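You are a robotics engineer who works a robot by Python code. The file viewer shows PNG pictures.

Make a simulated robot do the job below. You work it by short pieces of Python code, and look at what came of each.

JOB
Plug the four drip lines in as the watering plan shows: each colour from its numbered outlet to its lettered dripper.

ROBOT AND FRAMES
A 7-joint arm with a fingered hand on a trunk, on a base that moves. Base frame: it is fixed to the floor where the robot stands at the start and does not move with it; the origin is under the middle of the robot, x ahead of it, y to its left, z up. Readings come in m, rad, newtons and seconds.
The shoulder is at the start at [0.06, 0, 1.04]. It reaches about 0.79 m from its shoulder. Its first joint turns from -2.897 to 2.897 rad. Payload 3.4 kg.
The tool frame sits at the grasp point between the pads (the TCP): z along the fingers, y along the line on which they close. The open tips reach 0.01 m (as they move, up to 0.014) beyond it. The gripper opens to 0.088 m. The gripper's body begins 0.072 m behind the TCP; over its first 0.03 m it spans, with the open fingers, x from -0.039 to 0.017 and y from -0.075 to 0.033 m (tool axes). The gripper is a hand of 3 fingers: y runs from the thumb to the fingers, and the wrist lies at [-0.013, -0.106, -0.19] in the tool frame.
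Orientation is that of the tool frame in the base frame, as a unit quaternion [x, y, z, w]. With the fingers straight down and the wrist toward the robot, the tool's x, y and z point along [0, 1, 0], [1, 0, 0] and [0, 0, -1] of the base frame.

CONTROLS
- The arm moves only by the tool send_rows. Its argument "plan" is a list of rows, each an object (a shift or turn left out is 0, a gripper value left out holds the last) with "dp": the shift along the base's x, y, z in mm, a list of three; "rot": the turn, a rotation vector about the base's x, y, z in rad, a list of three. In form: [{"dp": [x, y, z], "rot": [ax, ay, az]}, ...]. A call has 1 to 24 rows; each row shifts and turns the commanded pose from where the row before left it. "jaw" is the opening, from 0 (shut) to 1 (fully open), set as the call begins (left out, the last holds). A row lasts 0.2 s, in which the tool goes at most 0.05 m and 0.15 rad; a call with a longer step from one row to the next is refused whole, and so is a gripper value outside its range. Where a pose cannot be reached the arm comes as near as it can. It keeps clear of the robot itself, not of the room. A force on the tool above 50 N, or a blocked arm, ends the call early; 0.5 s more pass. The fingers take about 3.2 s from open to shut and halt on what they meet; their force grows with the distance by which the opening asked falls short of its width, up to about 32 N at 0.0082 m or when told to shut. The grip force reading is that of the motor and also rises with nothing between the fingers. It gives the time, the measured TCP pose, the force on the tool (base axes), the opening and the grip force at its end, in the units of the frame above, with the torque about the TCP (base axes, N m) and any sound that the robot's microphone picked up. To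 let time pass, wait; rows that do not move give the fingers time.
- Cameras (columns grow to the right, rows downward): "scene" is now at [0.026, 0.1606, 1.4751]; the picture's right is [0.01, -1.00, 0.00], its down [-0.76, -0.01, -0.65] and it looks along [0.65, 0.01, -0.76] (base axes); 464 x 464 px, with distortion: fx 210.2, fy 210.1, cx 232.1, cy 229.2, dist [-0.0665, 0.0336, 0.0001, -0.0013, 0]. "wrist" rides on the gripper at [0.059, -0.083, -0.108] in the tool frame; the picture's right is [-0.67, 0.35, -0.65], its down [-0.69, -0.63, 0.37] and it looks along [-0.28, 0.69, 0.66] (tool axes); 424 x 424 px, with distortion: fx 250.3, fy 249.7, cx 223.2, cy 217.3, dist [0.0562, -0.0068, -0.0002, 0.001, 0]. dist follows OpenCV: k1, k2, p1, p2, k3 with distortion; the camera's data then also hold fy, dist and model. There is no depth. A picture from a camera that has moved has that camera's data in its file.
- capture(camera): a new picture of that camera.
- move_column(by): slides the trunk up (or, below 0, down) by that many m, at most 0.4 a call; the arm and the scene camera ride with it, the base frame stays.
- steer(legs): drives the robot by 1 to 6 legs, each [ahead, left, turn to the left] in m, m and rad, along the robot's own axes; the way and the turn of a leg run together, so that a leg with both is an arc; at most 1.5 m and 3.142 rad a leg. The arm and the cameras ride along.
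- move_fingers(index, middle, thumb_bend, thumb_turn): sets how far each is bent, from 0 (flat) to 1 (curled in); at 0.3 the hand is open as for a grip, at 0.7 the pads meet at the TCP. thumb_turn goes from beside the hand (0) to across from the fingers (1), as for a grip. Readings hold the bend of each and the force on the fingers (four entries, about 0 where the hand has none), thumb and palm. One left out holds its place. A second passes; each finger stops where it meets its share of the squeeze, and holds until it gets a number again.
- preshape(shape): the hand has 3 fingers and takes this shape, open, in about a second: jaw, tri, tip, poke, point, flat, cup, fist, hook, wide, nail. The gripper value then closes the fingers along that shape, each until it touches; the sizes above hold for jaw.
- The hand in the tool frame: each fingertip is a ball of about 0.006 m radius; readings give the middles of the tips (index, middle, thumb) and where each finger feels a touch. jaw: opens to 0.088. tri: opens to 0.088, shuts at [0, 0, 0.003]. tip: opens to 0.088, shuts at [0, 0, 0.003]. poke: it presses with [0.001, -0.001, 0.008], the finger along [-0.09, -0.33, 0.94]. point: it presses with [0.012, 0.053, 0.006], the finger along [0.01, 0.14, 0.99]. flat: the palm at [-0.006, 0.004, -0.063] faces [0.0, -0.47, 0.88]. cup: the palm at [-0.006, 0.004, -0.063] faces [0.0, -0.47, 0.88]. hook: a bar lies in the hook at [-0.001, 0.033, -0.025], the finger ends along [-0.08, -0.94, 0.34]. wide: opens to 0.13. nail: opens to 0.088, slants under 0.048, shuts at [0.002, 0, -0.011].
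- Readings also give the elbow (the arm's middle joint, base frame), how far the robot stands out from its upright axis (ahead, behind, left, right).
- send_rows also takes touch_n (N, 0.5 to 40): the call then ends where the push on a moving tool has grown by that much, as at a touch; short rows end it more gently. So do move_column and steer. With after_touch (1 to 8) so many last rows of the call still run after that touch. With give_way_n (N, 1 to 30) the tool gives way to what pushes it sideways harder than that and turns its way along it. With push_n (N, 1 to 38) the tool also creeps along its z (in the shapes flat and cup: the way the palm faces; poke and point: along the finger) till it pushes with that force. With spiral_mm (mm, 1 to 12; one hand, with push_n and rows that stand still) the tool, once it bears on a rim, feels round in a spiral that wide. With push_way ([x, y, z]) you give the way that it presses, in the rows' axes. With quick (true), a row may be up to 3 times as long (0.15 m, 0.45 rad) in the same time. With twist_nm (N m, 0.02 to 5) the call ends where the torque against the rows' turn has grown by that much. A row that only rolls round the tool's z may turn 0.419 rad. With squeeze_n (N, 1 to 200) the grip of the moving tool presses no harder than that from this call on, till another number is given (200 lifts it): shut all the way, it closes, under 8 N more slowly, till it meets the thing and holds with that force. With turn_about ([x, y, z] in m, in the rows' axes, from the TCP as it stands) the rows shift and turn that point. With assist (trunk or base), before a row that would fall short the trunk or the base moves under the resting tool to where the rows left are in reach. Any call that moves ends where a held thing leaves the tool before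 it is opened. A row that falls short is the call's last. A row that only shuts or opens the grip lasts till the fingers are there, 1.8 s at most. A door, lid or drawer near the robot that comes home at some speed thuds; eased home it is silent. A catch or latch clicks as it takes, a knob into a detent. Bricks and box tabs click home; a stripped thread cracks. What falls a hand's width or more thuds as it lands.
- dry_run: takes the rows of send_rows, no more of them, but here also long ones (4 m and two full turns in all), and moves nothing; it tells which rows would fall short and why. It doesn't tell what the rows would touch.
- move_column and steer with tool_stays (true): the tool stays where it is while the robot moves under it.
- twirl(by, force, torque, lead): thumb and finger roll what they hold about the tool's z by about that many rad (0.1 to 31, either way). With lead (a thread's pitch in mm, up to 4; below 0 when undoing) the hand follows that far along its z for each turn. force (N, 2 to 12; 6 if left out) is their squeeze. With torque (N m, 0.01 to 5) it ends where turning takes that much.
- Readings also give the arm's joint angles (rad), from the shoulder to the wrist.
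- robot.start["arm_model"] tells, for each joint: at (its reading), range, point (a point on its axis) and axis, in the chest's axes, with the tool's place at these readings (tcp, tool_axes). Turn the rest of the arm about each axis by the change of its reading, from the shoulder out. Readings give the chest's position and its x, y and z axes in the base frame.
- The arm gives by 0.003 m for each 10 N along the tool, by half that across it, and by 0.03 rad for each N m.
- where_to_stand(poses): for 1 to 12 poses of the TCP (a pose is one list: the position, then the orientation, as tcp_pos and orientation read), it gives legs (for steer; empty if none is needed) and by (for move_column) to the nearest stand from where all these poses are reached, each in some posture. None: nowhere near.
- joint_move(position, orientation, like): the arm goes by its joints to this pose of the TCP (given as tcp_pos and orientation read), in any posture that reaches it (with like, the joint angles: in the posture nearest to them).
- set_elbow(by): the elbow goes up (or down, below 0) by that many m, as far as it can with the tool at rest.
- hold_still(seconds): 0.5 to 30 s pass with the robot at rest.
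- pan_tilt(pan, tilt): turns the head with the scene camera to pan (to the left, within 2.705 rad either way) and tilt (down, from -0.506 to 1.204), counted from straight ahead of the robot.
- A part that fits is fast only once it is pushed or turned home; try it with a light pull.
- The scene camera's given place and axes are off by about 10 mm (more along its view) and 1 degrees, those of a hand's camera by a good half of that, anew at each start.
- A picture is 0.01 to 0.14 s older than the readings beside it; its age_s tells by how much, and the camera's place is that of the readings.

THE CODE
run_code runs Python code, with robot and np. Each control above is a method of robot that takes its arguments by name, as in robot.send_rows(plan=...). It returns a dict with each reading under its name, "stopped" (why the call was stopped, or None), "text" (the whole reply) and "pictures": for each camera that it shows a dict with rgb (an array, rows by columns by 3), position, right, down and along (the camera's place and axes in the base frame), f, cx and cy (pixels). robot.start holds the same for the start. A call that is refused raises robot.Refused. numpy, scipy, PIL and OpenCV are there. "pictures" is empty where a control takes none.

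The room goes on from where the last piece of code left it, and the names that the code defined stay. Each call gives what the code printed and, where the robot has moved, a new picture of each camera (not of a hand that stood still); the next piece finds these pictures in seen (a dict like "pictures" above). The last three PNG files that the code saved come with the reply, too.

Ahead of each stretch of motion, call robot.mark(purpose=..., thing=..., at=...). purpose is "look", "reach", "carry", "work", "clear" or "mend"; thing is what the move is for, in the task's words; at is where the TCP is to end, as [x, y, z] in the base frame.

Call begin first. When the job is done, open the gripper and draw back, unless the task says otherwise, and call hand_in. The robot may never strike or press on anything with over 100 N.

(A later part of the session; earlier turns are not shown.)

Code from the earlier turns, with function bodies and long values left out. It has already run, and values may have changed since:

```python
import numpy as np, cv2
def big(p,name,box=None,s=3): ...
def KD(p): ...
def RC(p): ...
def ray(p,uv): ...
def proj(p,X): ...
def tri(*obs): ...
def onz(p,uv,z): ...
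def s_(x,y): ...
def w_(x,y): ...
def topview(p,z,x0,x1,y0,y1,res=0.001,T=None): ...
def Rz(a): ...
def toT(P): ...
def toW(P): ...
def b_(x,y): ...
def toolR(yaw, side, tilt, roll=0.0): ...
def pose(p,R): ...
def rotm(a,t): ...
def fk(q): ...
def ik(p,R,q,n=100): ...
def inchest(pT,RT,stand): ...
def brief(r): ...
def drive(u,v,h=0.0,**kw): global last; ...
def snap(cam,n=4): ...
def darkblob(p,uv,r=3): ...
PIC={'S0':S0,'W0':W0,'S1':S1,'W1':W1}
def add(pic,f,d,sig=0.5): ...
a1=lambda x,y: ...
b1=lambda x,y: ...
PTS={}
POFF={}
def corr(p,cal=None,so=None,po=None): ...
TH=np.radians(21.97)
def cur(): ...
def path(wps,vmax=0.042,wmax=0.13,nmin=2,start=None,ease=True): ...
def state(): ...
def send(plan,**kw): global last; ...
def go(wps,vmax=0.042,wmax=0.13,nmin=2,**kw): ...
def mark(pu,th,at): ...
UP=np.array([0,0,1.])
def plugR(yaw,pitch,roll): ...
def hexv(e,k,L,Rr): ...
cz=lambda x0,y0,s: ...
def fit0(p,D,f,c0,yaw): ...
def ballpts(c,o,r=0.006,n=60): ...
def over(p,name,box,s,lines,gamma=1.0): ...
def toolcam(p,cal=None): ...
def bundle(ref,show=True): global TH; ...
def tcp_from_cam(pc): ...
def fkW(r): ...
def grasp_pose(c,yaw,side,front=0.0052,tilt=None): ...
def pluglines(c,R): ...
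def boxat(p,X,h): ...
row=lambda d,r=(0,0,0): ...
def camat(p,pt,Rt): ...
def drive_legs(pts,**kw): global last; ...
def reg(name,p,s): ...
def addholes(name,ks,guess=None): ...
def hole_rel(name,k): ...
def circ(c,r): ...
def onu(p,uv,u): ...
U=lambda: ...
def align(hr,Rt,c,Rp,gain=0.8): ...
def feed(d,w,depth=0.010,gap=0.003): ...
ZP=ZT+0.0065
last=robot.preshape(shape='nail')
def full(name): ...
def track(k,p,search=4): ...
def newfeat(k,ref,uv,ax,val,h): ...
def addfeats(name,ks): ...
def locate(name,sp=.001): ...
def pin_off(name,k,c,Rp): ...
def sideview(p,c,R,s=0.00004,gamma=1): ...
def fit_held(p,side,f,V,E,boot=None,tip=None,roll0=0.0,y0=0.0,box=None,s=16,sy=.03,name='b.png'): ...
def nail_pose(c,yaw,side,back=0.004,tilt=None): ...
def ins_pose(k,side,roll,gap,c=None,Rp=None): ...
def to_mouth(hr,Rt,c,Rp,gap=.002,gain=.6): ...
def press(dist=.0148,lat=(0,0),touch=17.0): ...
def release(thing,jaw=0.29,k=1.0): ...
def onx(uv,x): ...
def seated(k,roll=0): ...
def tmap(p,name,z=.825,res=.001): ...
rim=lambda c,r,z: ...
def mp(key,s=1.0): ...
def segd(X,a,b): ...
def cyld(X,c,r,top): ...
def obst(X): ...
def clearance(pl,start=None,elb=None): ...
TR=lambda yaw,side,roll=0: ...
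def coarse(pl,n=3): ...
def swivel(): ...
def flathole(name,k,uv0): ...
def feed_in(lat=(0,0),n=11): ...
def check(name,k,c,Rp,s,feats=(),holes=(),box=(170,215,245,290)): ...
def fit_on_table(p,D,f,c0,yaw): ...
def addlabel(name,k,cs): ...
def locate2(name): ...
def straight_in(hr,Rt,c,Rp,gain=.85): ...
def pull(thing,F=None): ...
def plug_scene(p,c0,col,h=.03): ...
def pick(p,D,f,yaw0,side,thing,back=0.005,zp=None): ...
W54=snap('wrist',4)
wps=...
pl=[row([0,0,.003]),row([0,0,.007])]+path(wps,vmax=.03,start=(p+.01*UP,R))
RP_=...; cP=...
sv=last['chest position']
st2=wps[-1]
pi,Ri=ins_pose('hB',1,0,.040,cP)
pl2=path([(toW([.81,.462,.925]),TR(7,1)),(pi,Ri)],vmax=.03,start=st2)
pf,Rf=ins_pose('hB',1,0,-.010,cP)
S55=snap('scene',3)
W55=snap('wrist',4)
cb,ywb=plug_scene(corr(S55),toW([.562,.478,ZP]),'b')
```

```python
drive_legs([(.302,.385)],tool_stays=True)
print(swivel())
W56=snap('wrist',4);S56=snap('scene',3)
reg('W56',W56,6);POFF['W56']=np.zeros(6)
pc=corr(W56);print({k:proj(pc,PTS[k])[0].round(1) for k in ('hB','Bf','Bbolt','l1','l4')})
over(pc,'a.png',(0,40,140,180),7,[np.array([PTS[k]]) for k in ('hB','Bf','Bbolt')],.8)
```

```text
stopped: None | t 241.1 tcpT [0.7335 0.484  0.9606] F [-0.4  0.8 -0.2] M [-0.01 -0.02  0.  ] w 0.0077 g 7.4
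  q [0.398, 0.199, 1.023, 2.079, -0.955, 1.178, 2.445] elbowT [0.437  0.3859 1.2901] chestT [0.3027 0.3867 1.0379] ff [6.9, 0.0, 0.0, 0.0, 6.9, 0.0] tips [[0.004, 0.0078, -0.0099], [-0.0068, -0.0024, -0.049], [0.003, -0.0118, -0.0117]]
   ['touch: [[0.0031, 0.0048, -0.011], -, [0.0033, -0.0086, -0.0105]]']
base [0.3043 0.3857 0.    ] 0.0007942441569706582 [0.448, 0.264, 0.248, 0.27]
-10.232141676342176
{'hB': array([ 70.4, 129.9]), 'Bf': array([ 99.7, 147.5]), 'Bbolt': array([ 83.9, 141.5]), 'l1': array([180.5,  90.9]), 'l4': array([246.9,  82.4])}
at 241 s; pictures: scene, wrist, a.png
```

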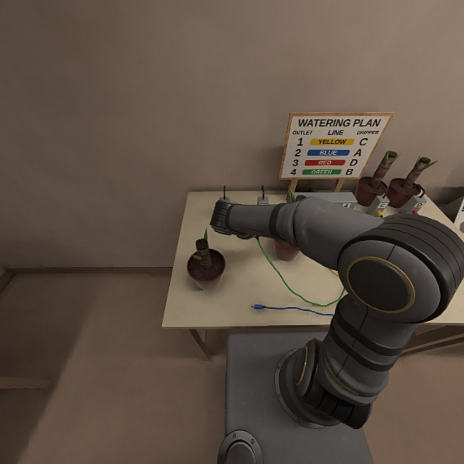

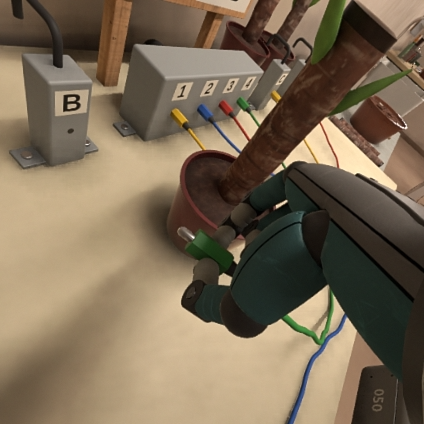

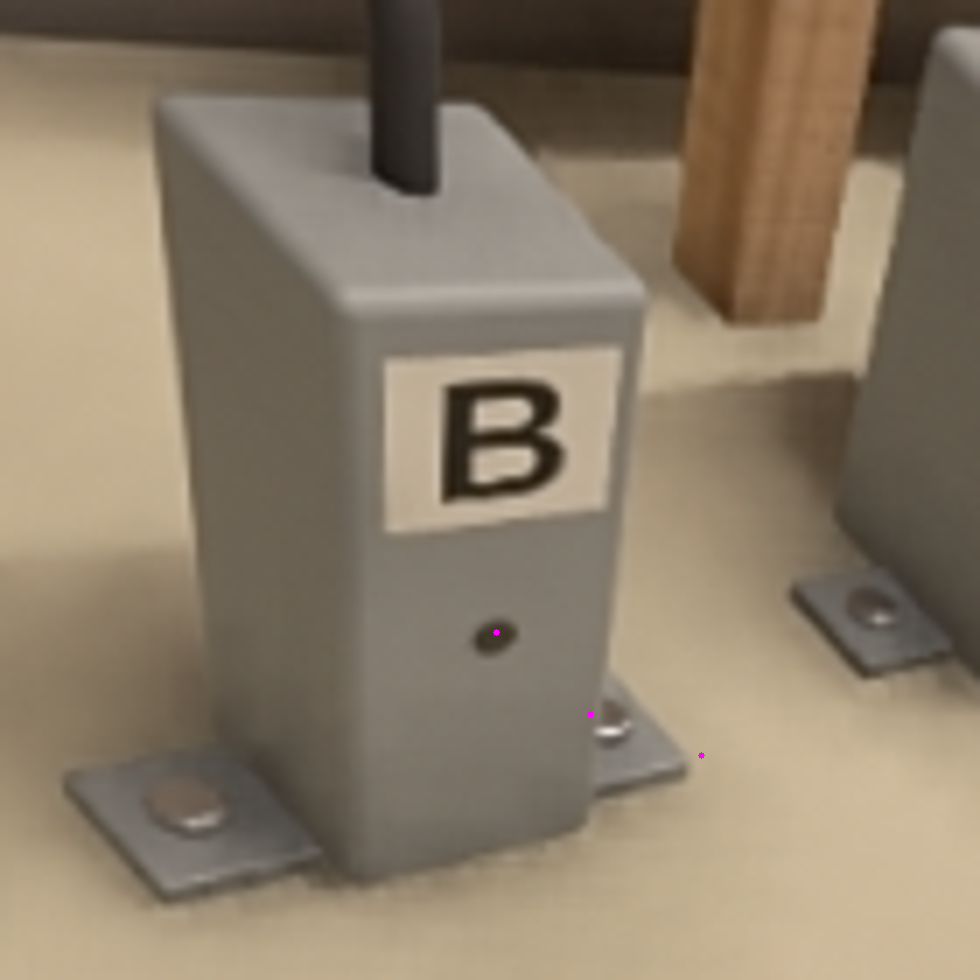

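```python
cP,RP_=fit_held(W55,1,cz(170,215,14),{(1,0):(212,480),(1,1):(315,385),(1,2):(422,232),(-1,1):(795,780),(-1,2):(888,618)},[(3,(650,372)),(0,(360,600))],y0=-.0020,roll0=-.3)
flathole('W56','hB',np.array(cz(0,40,7)(495,637)));f7=cz(0,40,7)
addlabel('W56','hB',{(1,1):f7(384,360),(1,0):f7(387,535),(-1,1):f7(621,347),(-1,0):f7(604,511)});locate2('W56')
pi,Ri=ins_pose('hB',1,0,.042,cP)
pl2=path([(toW([.815,.466,.935]),TR(7,1)),(pi,Ri)],vmax=.025)
clearance(pl2,elb=(-40,-10,20));t=robot.dry_run(plan=pl2+[row(U()*.055)])['text'];print(len(pl2),t)
assert 'every row' in t
mark('carry','green drip line, left plug to dripper B',pi)
send(pl2);print(swivel())
W57=snap('wrist',4);reg('W57',W57,6);POFF['W57']=np.zeros(6)
pc=corr(W57);print(proj(pc,PTS['hB']),boxat(pc,PTS['hB']+UP*.02,45))
over(pc,'a.png',boxat(pc,PTS['hB']+UP*.02,45),10,[np.array([PTS[k]]) for k in ('hB','LB_1_1','LB_1_0','LB_-1_1','LB_-1_0')],.7)
over(toolcam(W57),'b.png',(170,215,245,290),14,[],.7)
```

```text
held: c [  6.6  -1.9 -11.1] yaw,pitch,roll [ -0.5  -8.7 -19.8] res [-1.7  0.2  0.1  0.   1.3 -0.5 -0.1 -0.3  0.8 -0.  -0.3  1.8  0.5 -0.3]
W56 hB [ 70.1 130.6] [-0.1  0.1] [-0.3  0.7]
po [ 0.3 -0.3  0.6 -0.  -0.5 -0.2] res 0.59
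{'potB': (np.float64(0.017), 9, 9), 'stemB': (np.float64(0.043), 9, 9), 'leafB': (np.float64(0.062), 4, 9), 'stemA': (np.float64(0.07), 0, 11), 'leafA': (np.float64(0.052), 0, 13)}
10 every row is in reach
fingertips at the last pose, as now bent (base frame): [[0.705, 0.72, 0.868], [0.684, 0.722, 0.903], [0.698, 0.738, 0.87]]
stopped: None | t 243.7 tcpT [0.8581 0.4323 0.8581] F [ 0.3 -0.2  0.1] M [ 0.03 -0.   -0.02] w 0.0073 g 7.3
  q [0.148, 0.866, 0.682, 1.51, -1.257, 1.346, 2.621] elbowT [0.5766 0.3789 1.1901] chestT [0.3031 0.3867 1.0382] ff [6.8, 0.0, 0.0, 0.1, 6.7, 0.1] tips [[0.003, 0.0095, -0.0108], [-0.0068, -0.0024, -0.049], [0.003, -0.0118, -0.0117]]
   ['touch: [[0.0031, 0.0047, -0.0114], -, [0.003, -0.0077, -0.0115]]', "joints allow a turn about the tool's z of: [1.396, -6.283]"]
-27.090627878696818
[[102.6638 186.4926]] (63, 114, 153, 204)
at 244 s; pictures: scene, wrist, a.png, b.png
```

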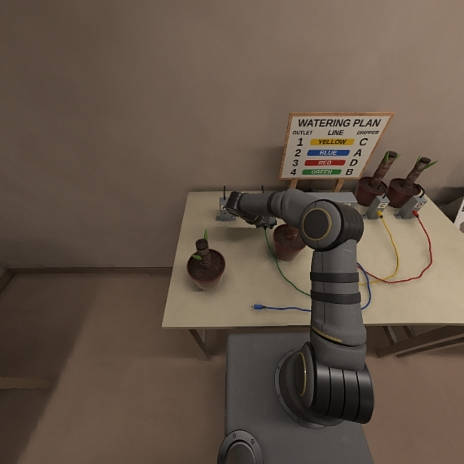

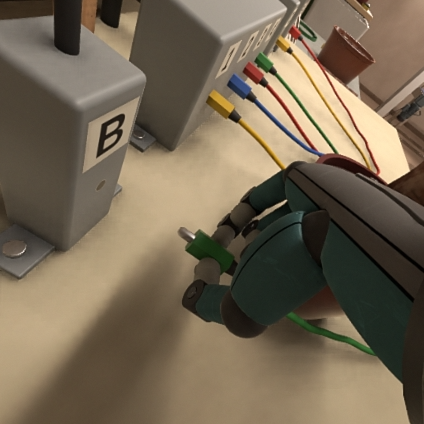

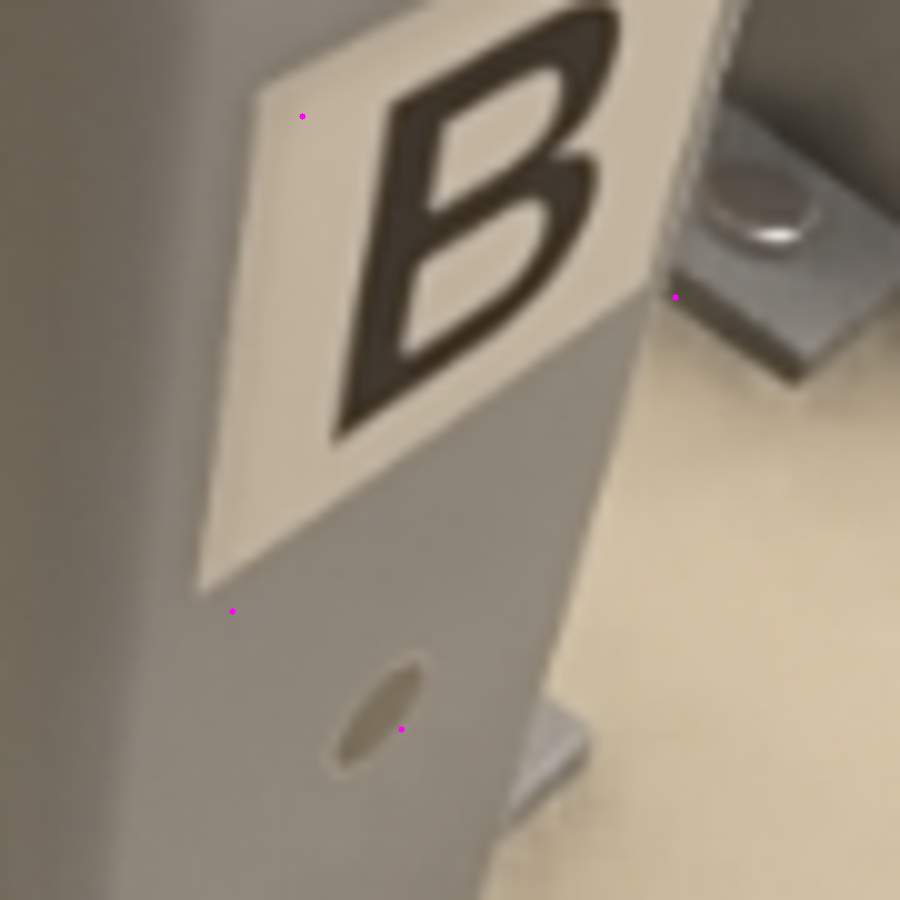

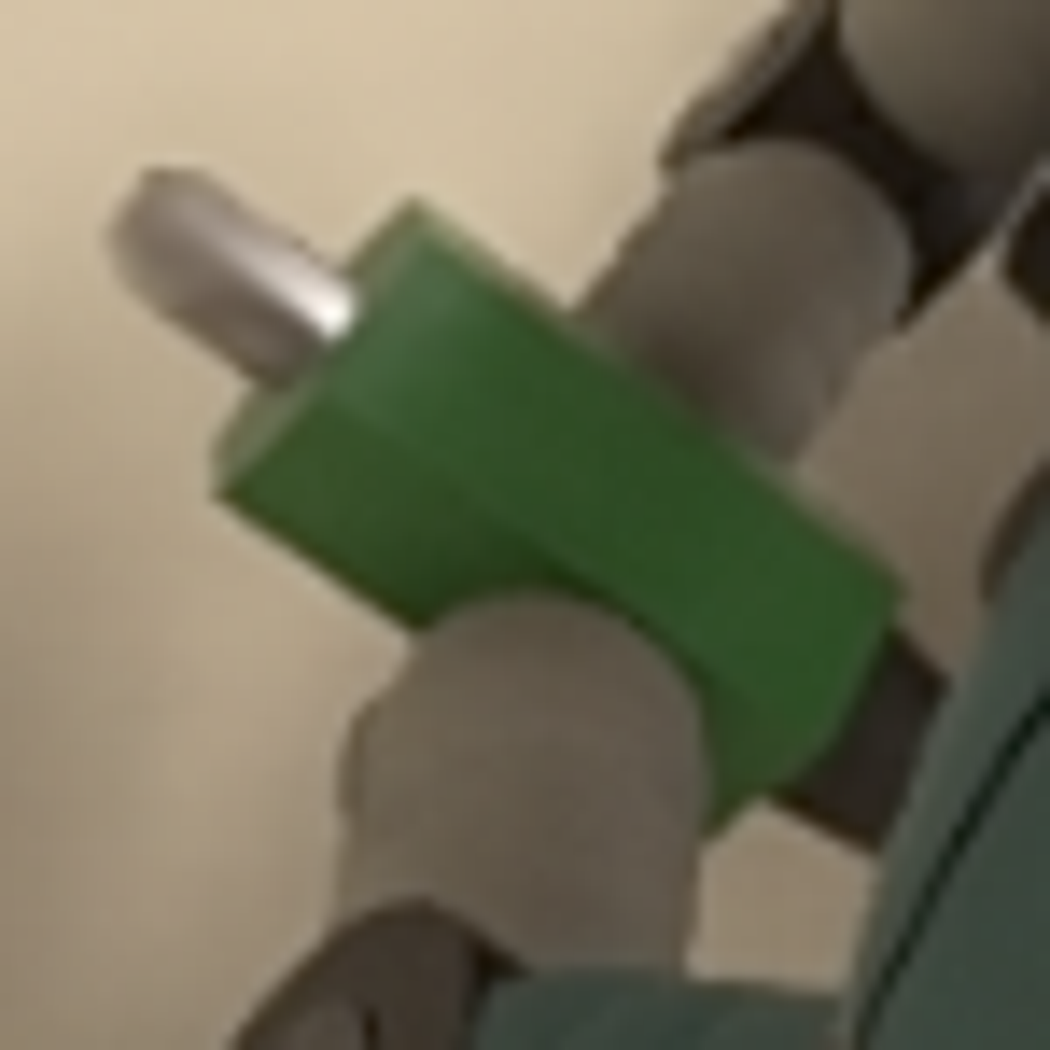

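```python
f10=cz(63,114,10)
flathole('W57','hB',np.array(f10(380,714)))
addlabel('W57','hB',{(1,1):f10(257,92),(1,0):f10(198,598),(-1,0):f10(647,287)});locate2('W57')
cP,RP_=fit_held(W57,1,cz(170,215,14),{(1,0):(215,497),(1,1):(322,392),(1,2):(420,238),(-1,1):(815,765),(-1,2):(903,600),(-1,0):(712,840)},[(3,(560,315)),(3,(820,515)),(0,(360,595))],y0=-.0016,roll0=-.3,box=(170,215,245,290),s=14)
hr,Rt=pin_off('W57','hB',cP,RP_)
pp,R=cur();print('by reading',(toT(PTS['hB']-pp-R@(cP+RP_[:,0]*.022))*1000).round(1))
print(toT(align(hr,Rt,cP,RP_,.85)[0]),toT(align(hr,Rt,cP,RP_,.85)[1]))
over(full('W57'),'a.png',(70,90,180,200),9,[np.array([PTS[k]]) for k in ('hB','LB_1_1','LB_1_0','LB_-1_1','LB_-1_0')],.7)
```

```text
W57 hB [100.5 185. ] [-0.   0.1] [-2.2 -1.5]
po [-1.2 -0.7  0.1  0.9 -0.3  0.1] res 0.8
held: c [  5.7  -1.4 -10.4] yaw,pitch,roll [  0.2  -5.4 -14.8] res [-0.6  0.7  0.1 -0.5  0.8 -0.7  0.6 -0.7  0.3 -0.  -1.9  2.8 -0.3 -0.4  3.1  0.7  0.1]
hole - pin (mm) [44.1  2.8 -2.1] axis [0.9955 0.0071 0.0949]
by reading [43.   1.5 -2.1]
[ 0.043   0.0029 -0.    ] [-0.      0.0808 -0.0061]
at 244 s; pictures: b.png, a.png
```

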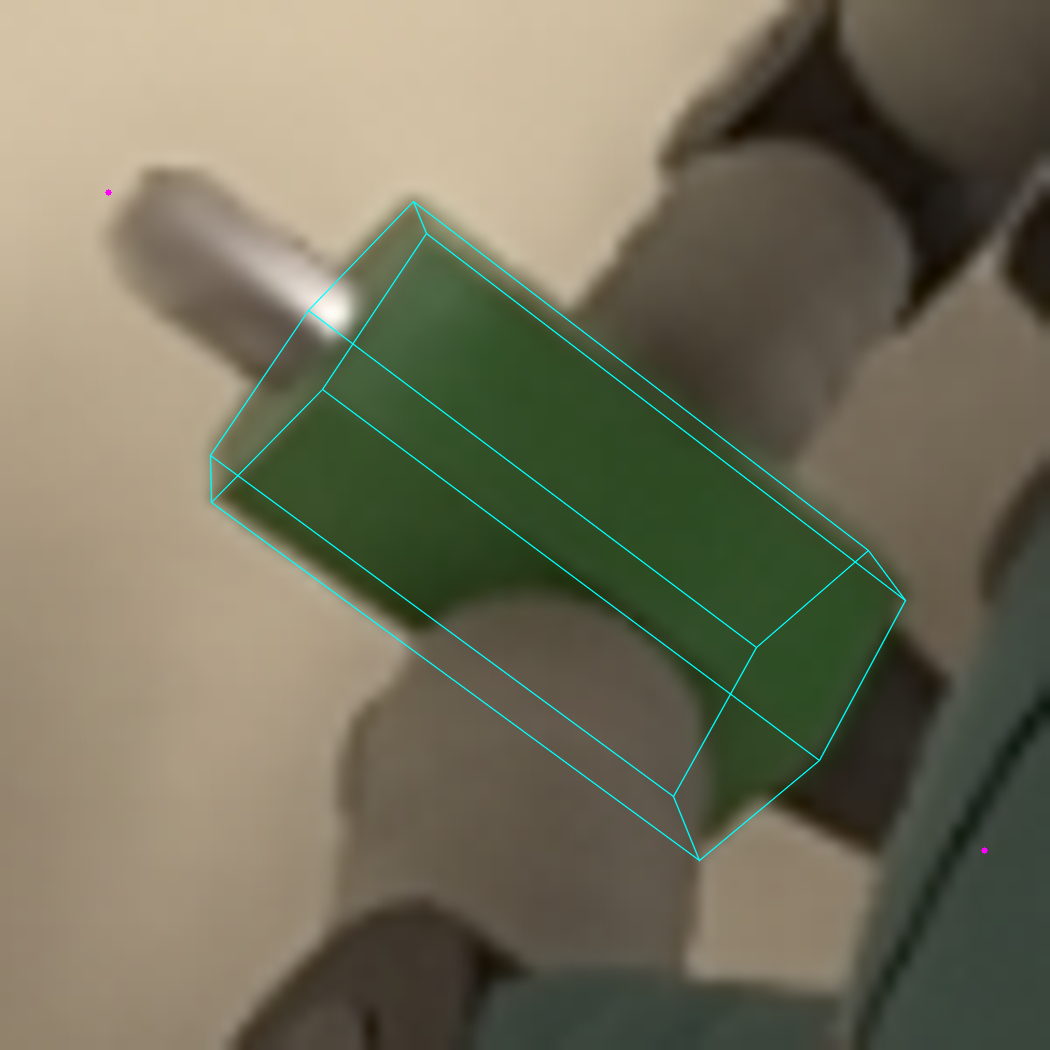

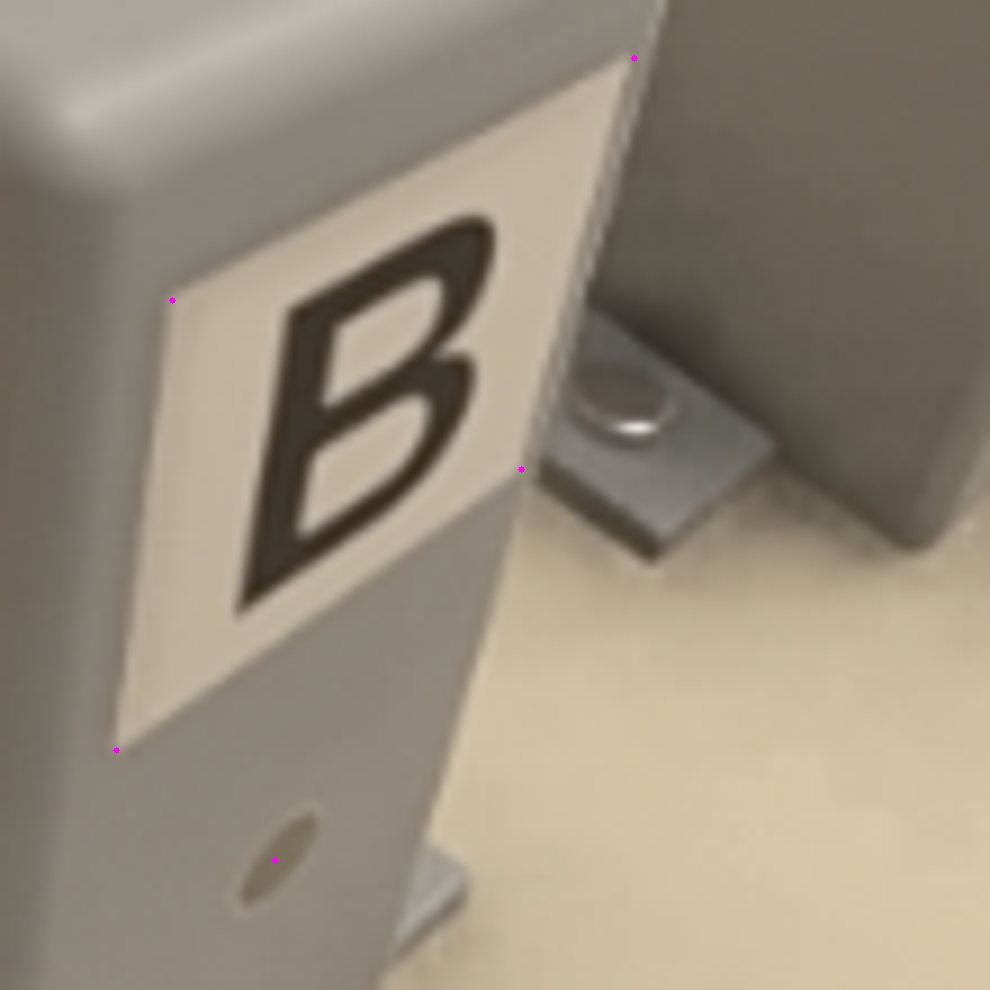

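```python
mark('work','green drip line, left plug into dripper B',cur()[0]+U()*.054)
straight_in(hr,Rt,cP,RP_)
check('W58','hB',cP,RP_,6);print(swivel())
```

```text
stopped: stopped in row 21: the force on the tool changed by as much as was asked; the commanded pose now lies on the row's line, as far along as the tool got | t 248.6 tcpT [0.9057 0.4358 0.8586] F [-0.9  0.   0. ] M [0.01 0.03 0.  ] w 0.0073 g 16.3
  q [0.044, 1.065, 0.641, 1.094, -1.227, 1.456, 2.372] elbowT [0.6047 0.3968 1.142 ] chestT [0.3031 0.3866 1.0382] ff [14.8, 0.0, 0.0, 0.0, 14.6, 0.0] tips [[0.004, 0.0078, -0.0106], [-0.0068, -0.0024, -0.049], [0.0037, -0.0109, -0.0118]]
   ['touch: [[0.0039, 0.0055, -0.0107], -, [0.003, -0.0081, -0.0108]]', "joints allow a turn about the tool's z of: [0.524, -3.491]", "stopped in row 21: the force on the tool changed by as much as was asked; the commanded pose now lies on the row's line, as far along as the tool got"]
hole - pin (mm) [-5.  -1.1  1.5] axis [0.9999 0.0028 0.0155]
by reading [-5.6 -1.9 -0.5]
-31.46433152265427
at 249 s; pictures: scene, wrist, a.png
```

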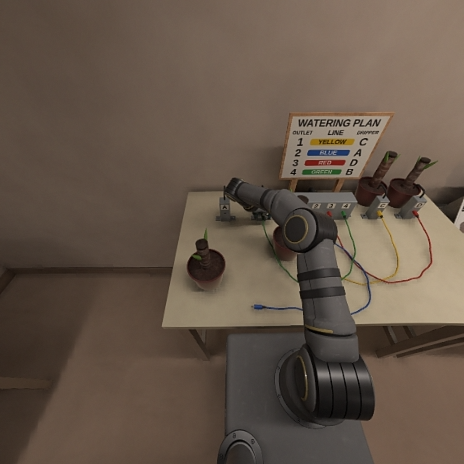

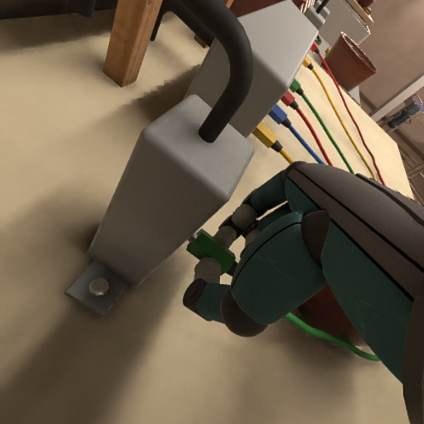

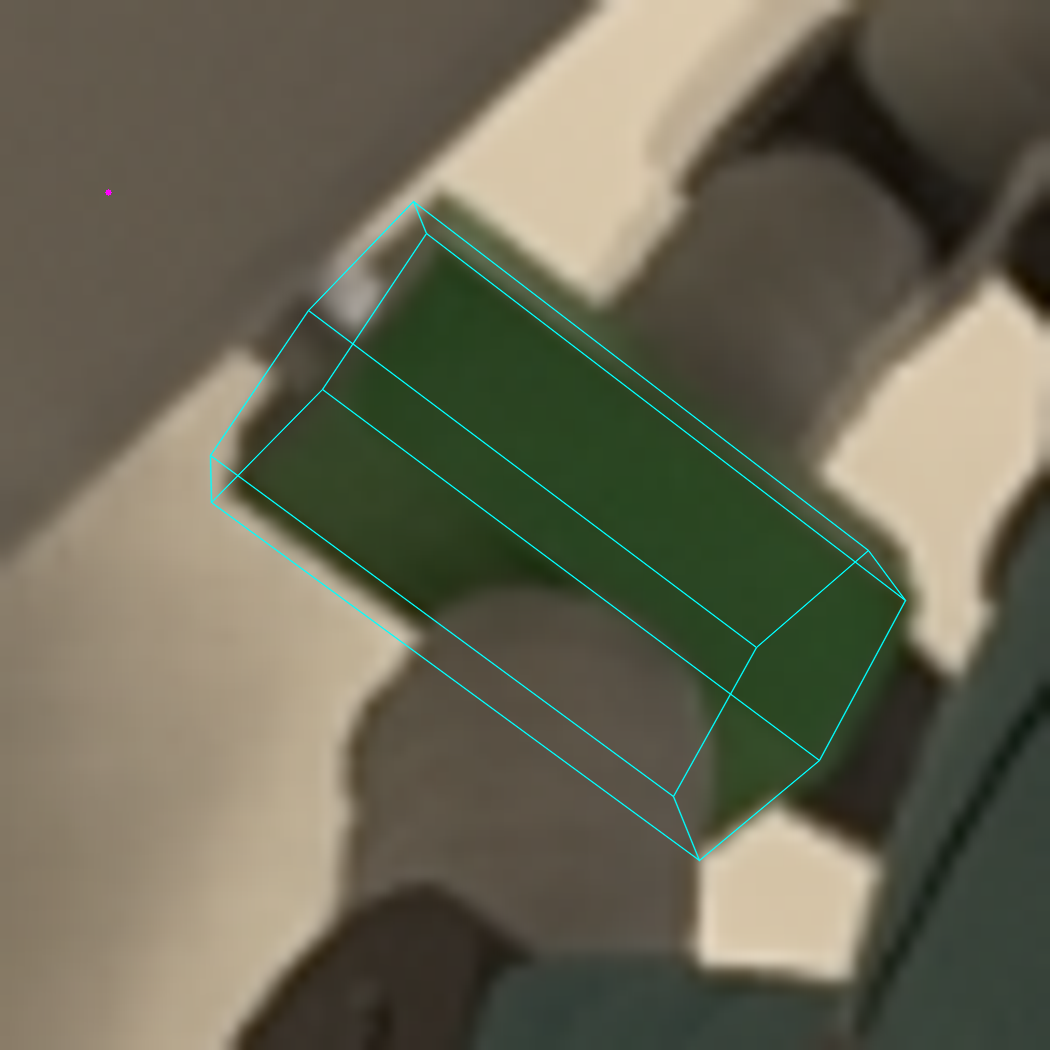

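```python
if press(.013,(-.0003,-.0008),17.0): pull('green drip line, left plug in dripper B: light pull')
check('W59','hB',cP,RP_,6)
```

```text
stopped: None | t 252.1 tcpT [0.9149 0.4357 0.8564] F [-14.5  -0.7  -0.5] M [ 0.05 -0.18 -0.01] w 0.0071 g 23.5
  q [0.017, 1.107, 0.628, 1.009, -1.227, 1.466, 2.335] elbowT [0.6077 0.4019 1.1333] chestT [0.3004 0.3851 1.0383] ff [22.1, 0.0, 0.0, 0.1, 21.8, 0.0] tips [[0.0032, 0.008, -0.0119], [-0.0068, -0.0024, -0.049], [0.0017, -0.0105, -0.0125]]
   ['touch: [[0.003, 0.0054, -0.0109], -, [0.0023, -0.0072, -0.0127]]', "joints allow a turn about the tool's z of: [0.349, -3.491]", 'heard: snap']
stopped: None | t 253.6 tcpT [0.9107 0.4352 0.8558] F [8.5 1.3 0.2] M [-0.03  0.09  0.07] w 0.007 g 24.0
  q [0.031, 1.073, 0.63, 1.07, -1.222, 1.454, 2.36] elbowT [0.6043 0.3972 1.1382] chestT [0.3025 0.3867 1.0385] ff [19.8, 0.0, 0.1, 0.1, 22.2, 0.0] tips [[0.0035, 0.0078, -0.0102], [-0.0068, -0.0024, -0.049], [0.0045, -0.0106, -0.0118]]
   ['mean force: [6.44, 4.37, 1.11]', 'touch: [[0.0028, 0.0044, -0.011], -, [0.0036, -0.0079, -0.0122]]', "joints allow a turn about the tool's z of: [0.349, -3.491]"]
pull [7.567  1.8197 1.11  ]
hole - pin (mm) [-10.1  -1.    2.4] axis [0.9998 0.0041 0.0171]
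by reading [-10.6  -1.3   2.2]
at 254 s; pictures: scene, wrist, a.png
```

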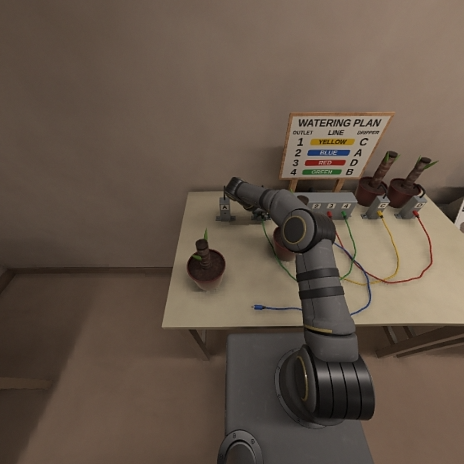

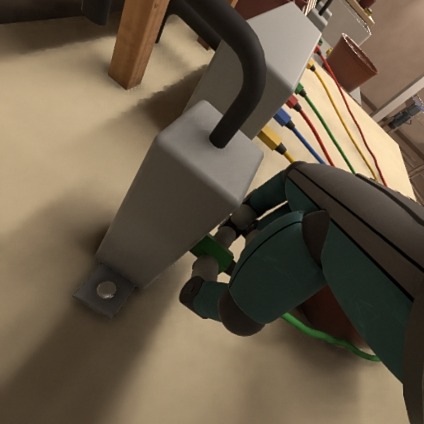

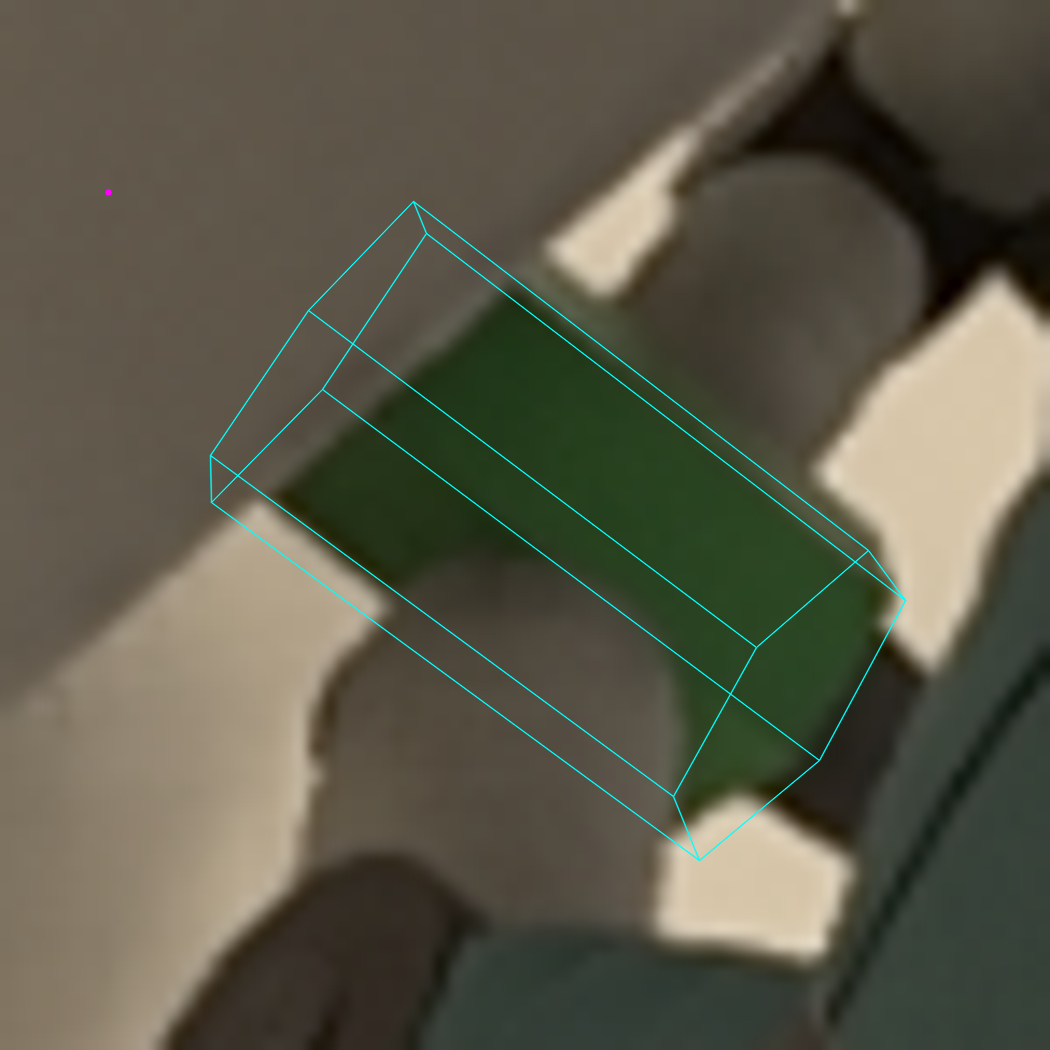

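```python
release('green drip line, left plug')
ywb=TH+np.radians(89)
pg,Rg=nail_pose(cb,ywb,1,.001);print(toT(pg))
BK=.16
ph=pg+UP*.05+U()*BK
pl=path([(toW([.845,.462,.945]),TR(8,1)),(toW([.775,.485,.945]),TR(42,1)),(toW([.735,.482,.905]),TR(72,1)),(ph,Rg)],vmax=.035)
print(len(pl));clearance(pl,elb=(-40,-20,0));print(robot.dry_run(plan=pl+[row([0,0,-.055])])['text'])
W60=snap('wrist',4);big(W60,'a.png',(110,150,280,320),5)
```

```text
stopped: None | t 256.9 tcpT [0.8947 0.4366 0.8908] F [-0.2  0.1  0.3] M [-0.01 -0.01  0.  ] w 0.026 g 0.0
  q [0.061, 0.958, 0.648, 1.168, -1.178, 1.48, 2.36] elbowT [0.5907 0.3916 1.1654] chestT [0.3009 0.385  1.0388] ff [0.0, 0.0, 0.0, 0.0, 0.1, 0.0] tips [[0.0025, 0.0193, -0.0114], [-0.0082, -0.0031, -0.0401], [0.0016, -0.0188, -0.0114]]
   ["joints allow a turn about the tool's z of: [0.524, -1.745]"]
[0.5628 0.4769 0.8169]
15
{'potB': (np.float64(0.031), 14, 9), 'stemB': (np.float64(0.049), 14, 9), 'leafB': (np.float64(0.058), 3, 9), 'stemA': (np.float64(0.05), 10, 13), 'leafA': (np.float64(0.039), 8, 13)}
every row is in reach
fingertips at the last pose, as now bent (base frame): [[0.527, 0.706, 0.824], [0.512, 0.683, 0.849], [0.492, 0.694, 0.825]]
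at 257 s; pictures: scene, wrist, a.png
```

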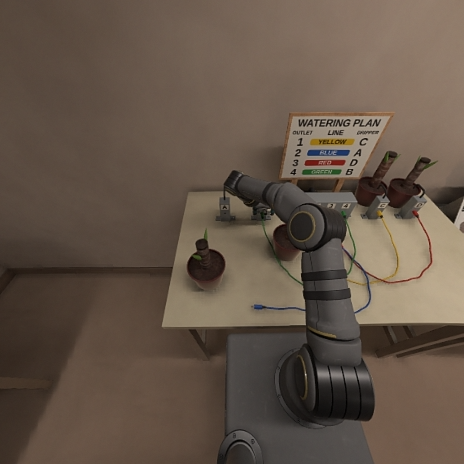

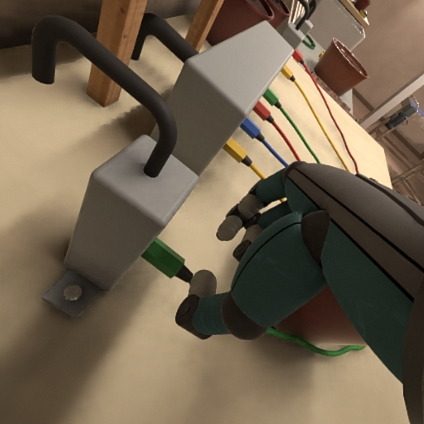

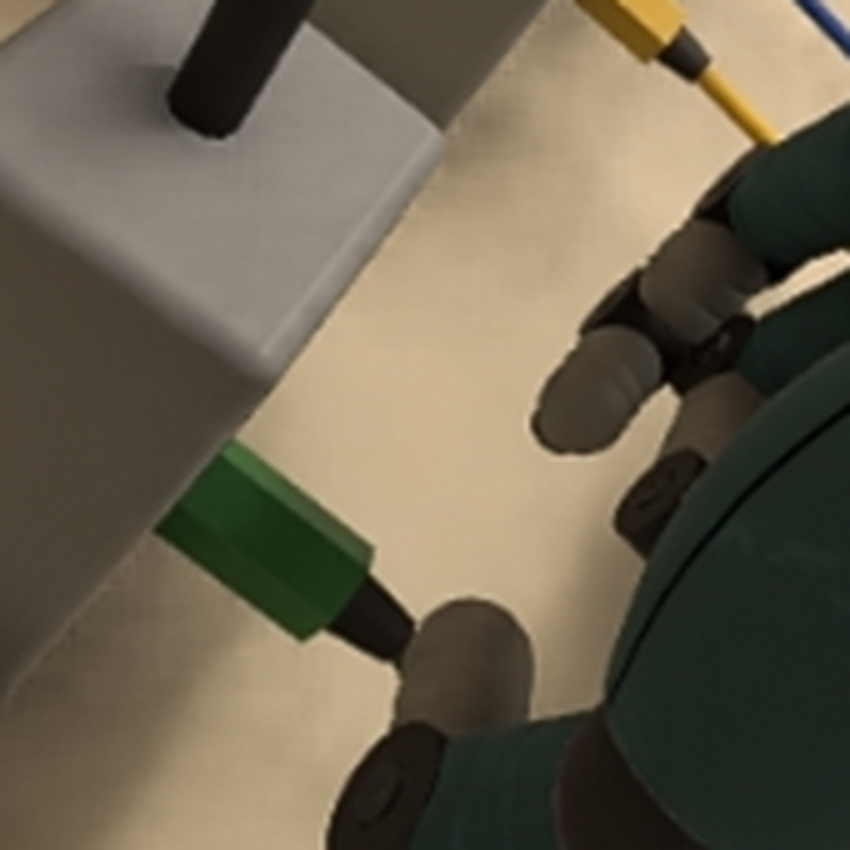

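```python
print(list(PIC))
rect=toW(np.array([[.06,.11,0],[-.13,.11,0],[-.13,.39,0],[-.13,.67,0],[.06,.67,0],[.06,.39,0],[.06,.11,0]]))
n0=[n for n in PIC if PIC[n]['cam']=='scene'][0]
over(corr(PIC[n0]),'a.png',(0,0,464,464),2,[rect],.8)
S60=snap('scene',4);tmap(corr(S60),'b.png');plug_scene(corr(S60),cb,'b')
```

```text
['S0', 'W0', 'S1', 'W1', 'W2', 'S2', 'W3', 'W6', 'W7', 'W8', 'S7', 'W10', 'W9', 'W14', 'W11', 'W15', 'W16', 'W17', 'W18', 'W19', 'W20', 'W23', 'W24', 'W25', 'W26', 'W27', 'W28', 'S28', 'W29', 'S29', 'W32', 'W30', 'W33', 'W34', 'W35', 'W36', 'S37', 'W38', 'W39', 'W40', 'W43', 'W44', 'W45', 'W46', 'S47', 'W49', 'W50', 'W51', 'W52', 'W56', 'W57', 'W58', 'W59']
plug [0.562  0.4781] 88.46413063332763
at 257 s; pictures: a.png, b.png
```

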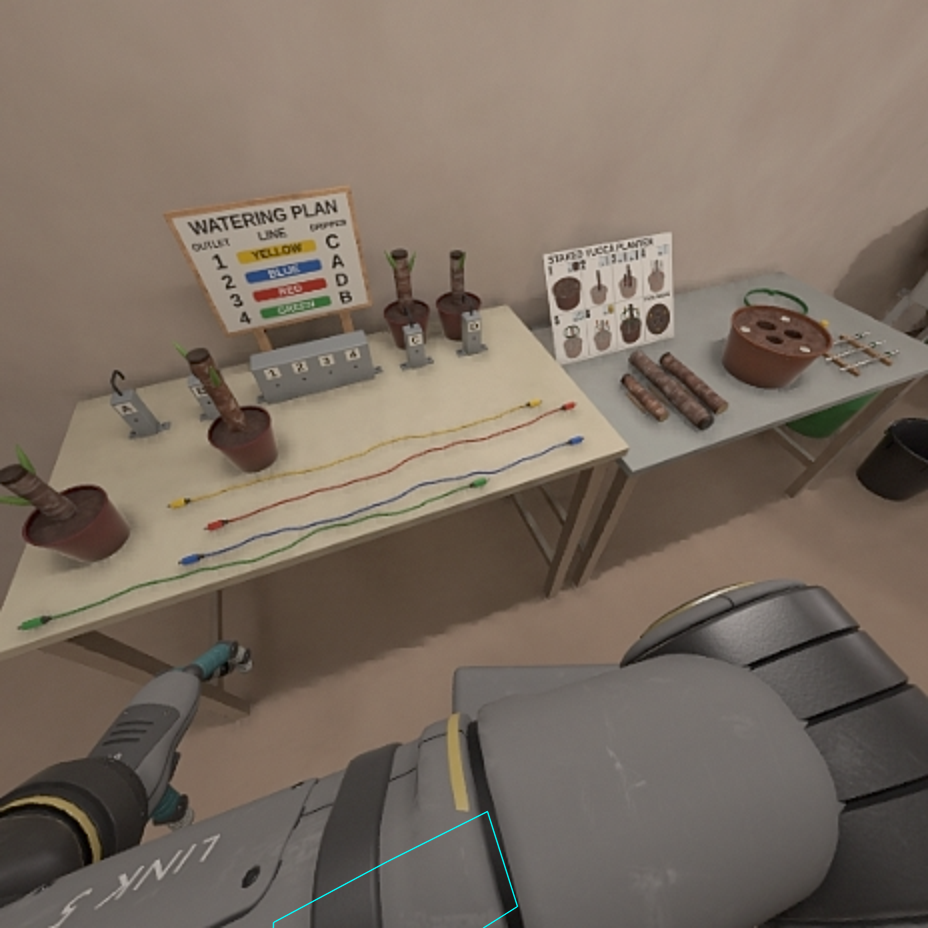

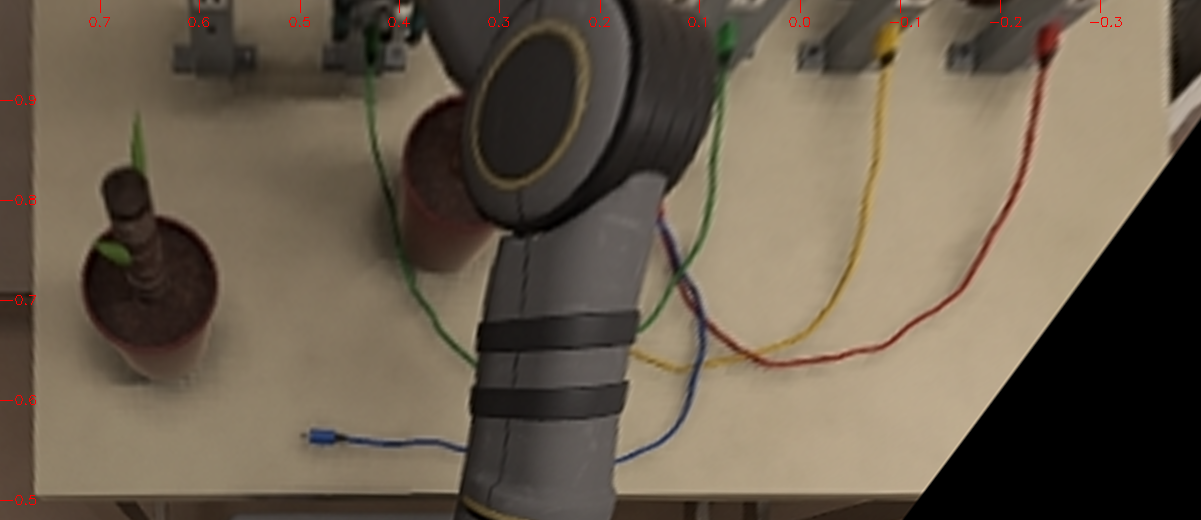

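```python
X=toW([-.05,.5,0])
for n,p_ in PIC.items():
    pc=corr(p_);d=X-pc['position']
    if d@pc['along']/np.linalg.norm(d)>.5: print(n,proj(pc,X)[0].round(0),toT(p_['rd']['chest position']))
over(corr(PIC['S1']),'a.png',(0,0,464,464),2,[rect],.8)
over(corr(PIC['W0']),'b.png',(0,0,424,424),2,[rect],.8)
```

```text
S0 [175. 474.] [-0.0008  0.0019  1.0392]
W0 [-162.  460.] [-0.0008  0.0019  1.0392]
S1 [138. 473.] [ 0.193  -0.11    1.0394]
S2 [139. 473.] [ 0.194  -0.113   1.0388]
S7 [147. 526.] [ 0.2966 -0.0361  1.0384]
S28 [147. 526.] [ 0.2964 -0.0353  1.0381]
S29 [206. 524.] [0.294  0.2117 1.0392]
W32 [349. 348.] [0.2929 0.2103 1.0396]
W33 [356. 349.] [0.2945 0.2107 1.0397]
W34 [357. 349.] [0.2943 0.2107 1.0397]
W35 [358. 350.] [0.2955 0.2103 1.0396]
S37 [181. 525.] [0.2918 0.1005 1.0419]
W38 [313. 466.] [0.2923 0.1013 1.0408]
W39 [296. 460.] [0.292  0.1013 1.0408]
W40 [297. 462.] [0.2923 0.1011 1.04  ]
S47 [209. 530.] [0.3029 0.2217 1.0381]
W56 [241. 625.] [0.3027 0.3867 1.0379]
W57 [320. 557.] [0.3031 0.3867 1.0382]
W58 [298. 539.] [0.3031 0.3866 1.0382]
W59 [300. 541.] [0.3025 0.3867 1.0385]
at 257 s; pictures: a.png, b.png
```

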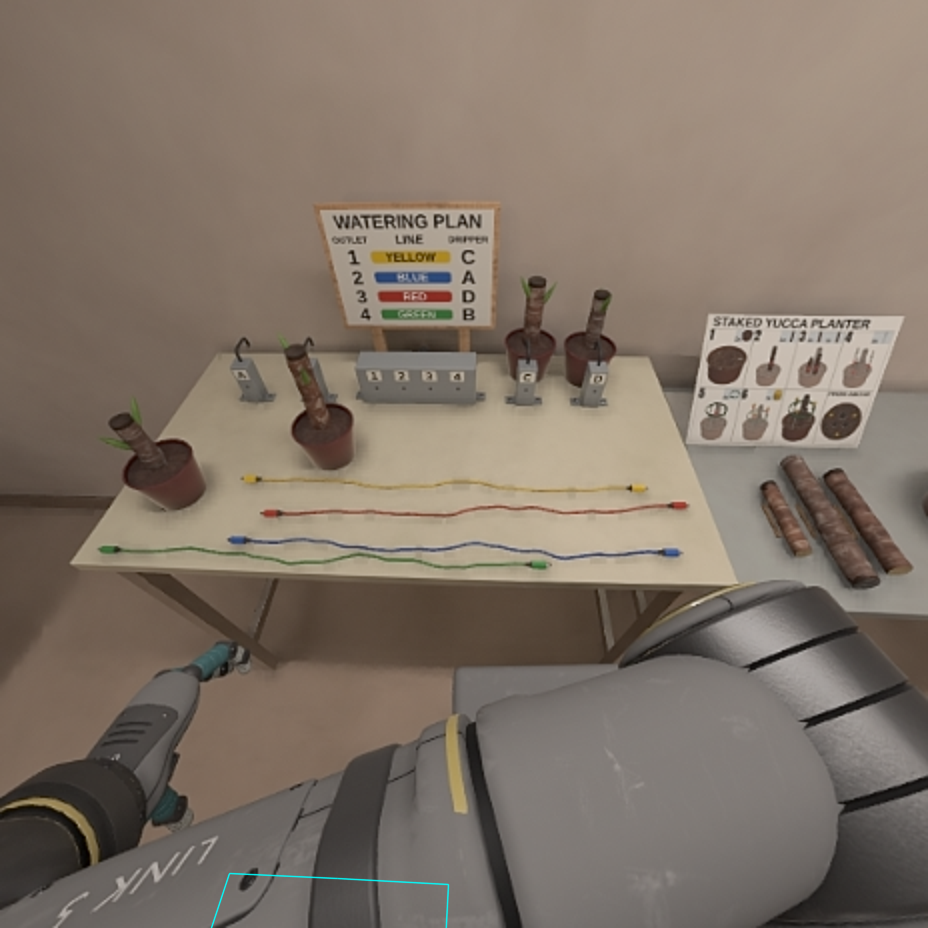

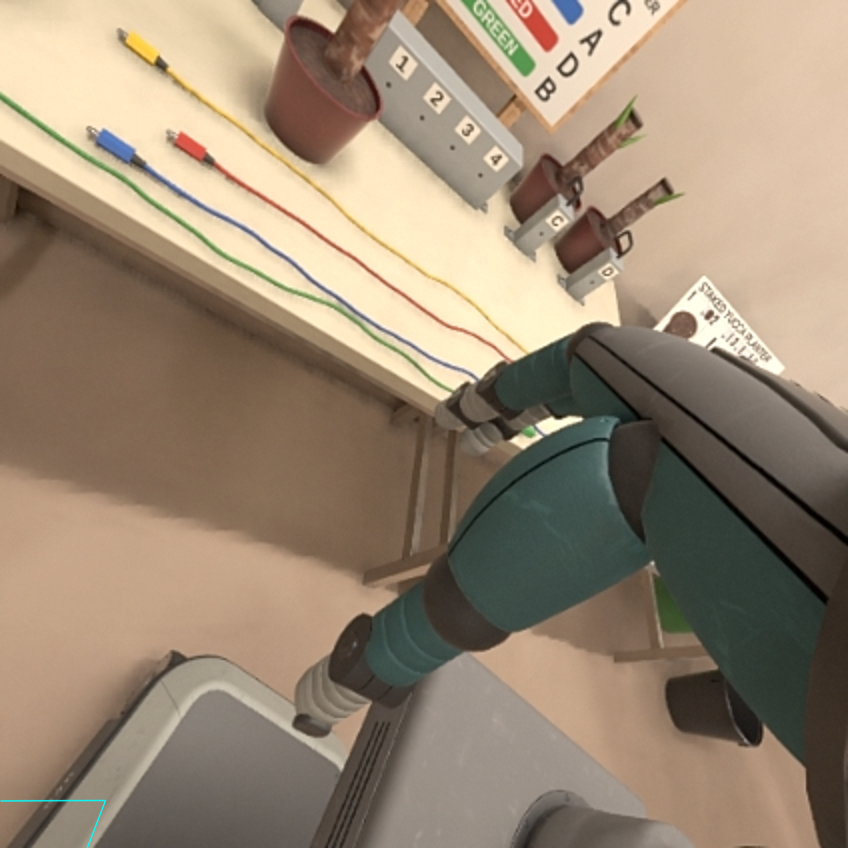

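```python
mark('look','floor behind the base, before stepping back for the blue drip line',cur()[0])
last=robot.pan_tilt(pan=0.012,tilt=1.2);state()
S61=snap('scene',3);over(corr(S61),'a.png',(0,0,464,464),2,[rect],.8)
```

```text
stopped: None | t 258.1 tcpT [0.8948 0.4365 0.8908] F [ 0.6 -0.3 -0.1] M [ 0.01 -0.01  0.01] w 0.026 g 0.0
  q [0.061, 0.96, 0.648, 1.166, -1.178, 1.48, 2.36] elbowT [0.5907 0.3916 1.1654] chestT [0.3008 0.3851 1.0388] ff [0.1, 0.0, 0.1, 0.1, 0.1, 0.1] tips [[0.0025, 0.0193, -0.0114], [-0.0082, -0.0031, -0.0401], [0.0016, -0.0188, -0.0114]]
at 258 s; pictures: scene, wrist, a.png
```

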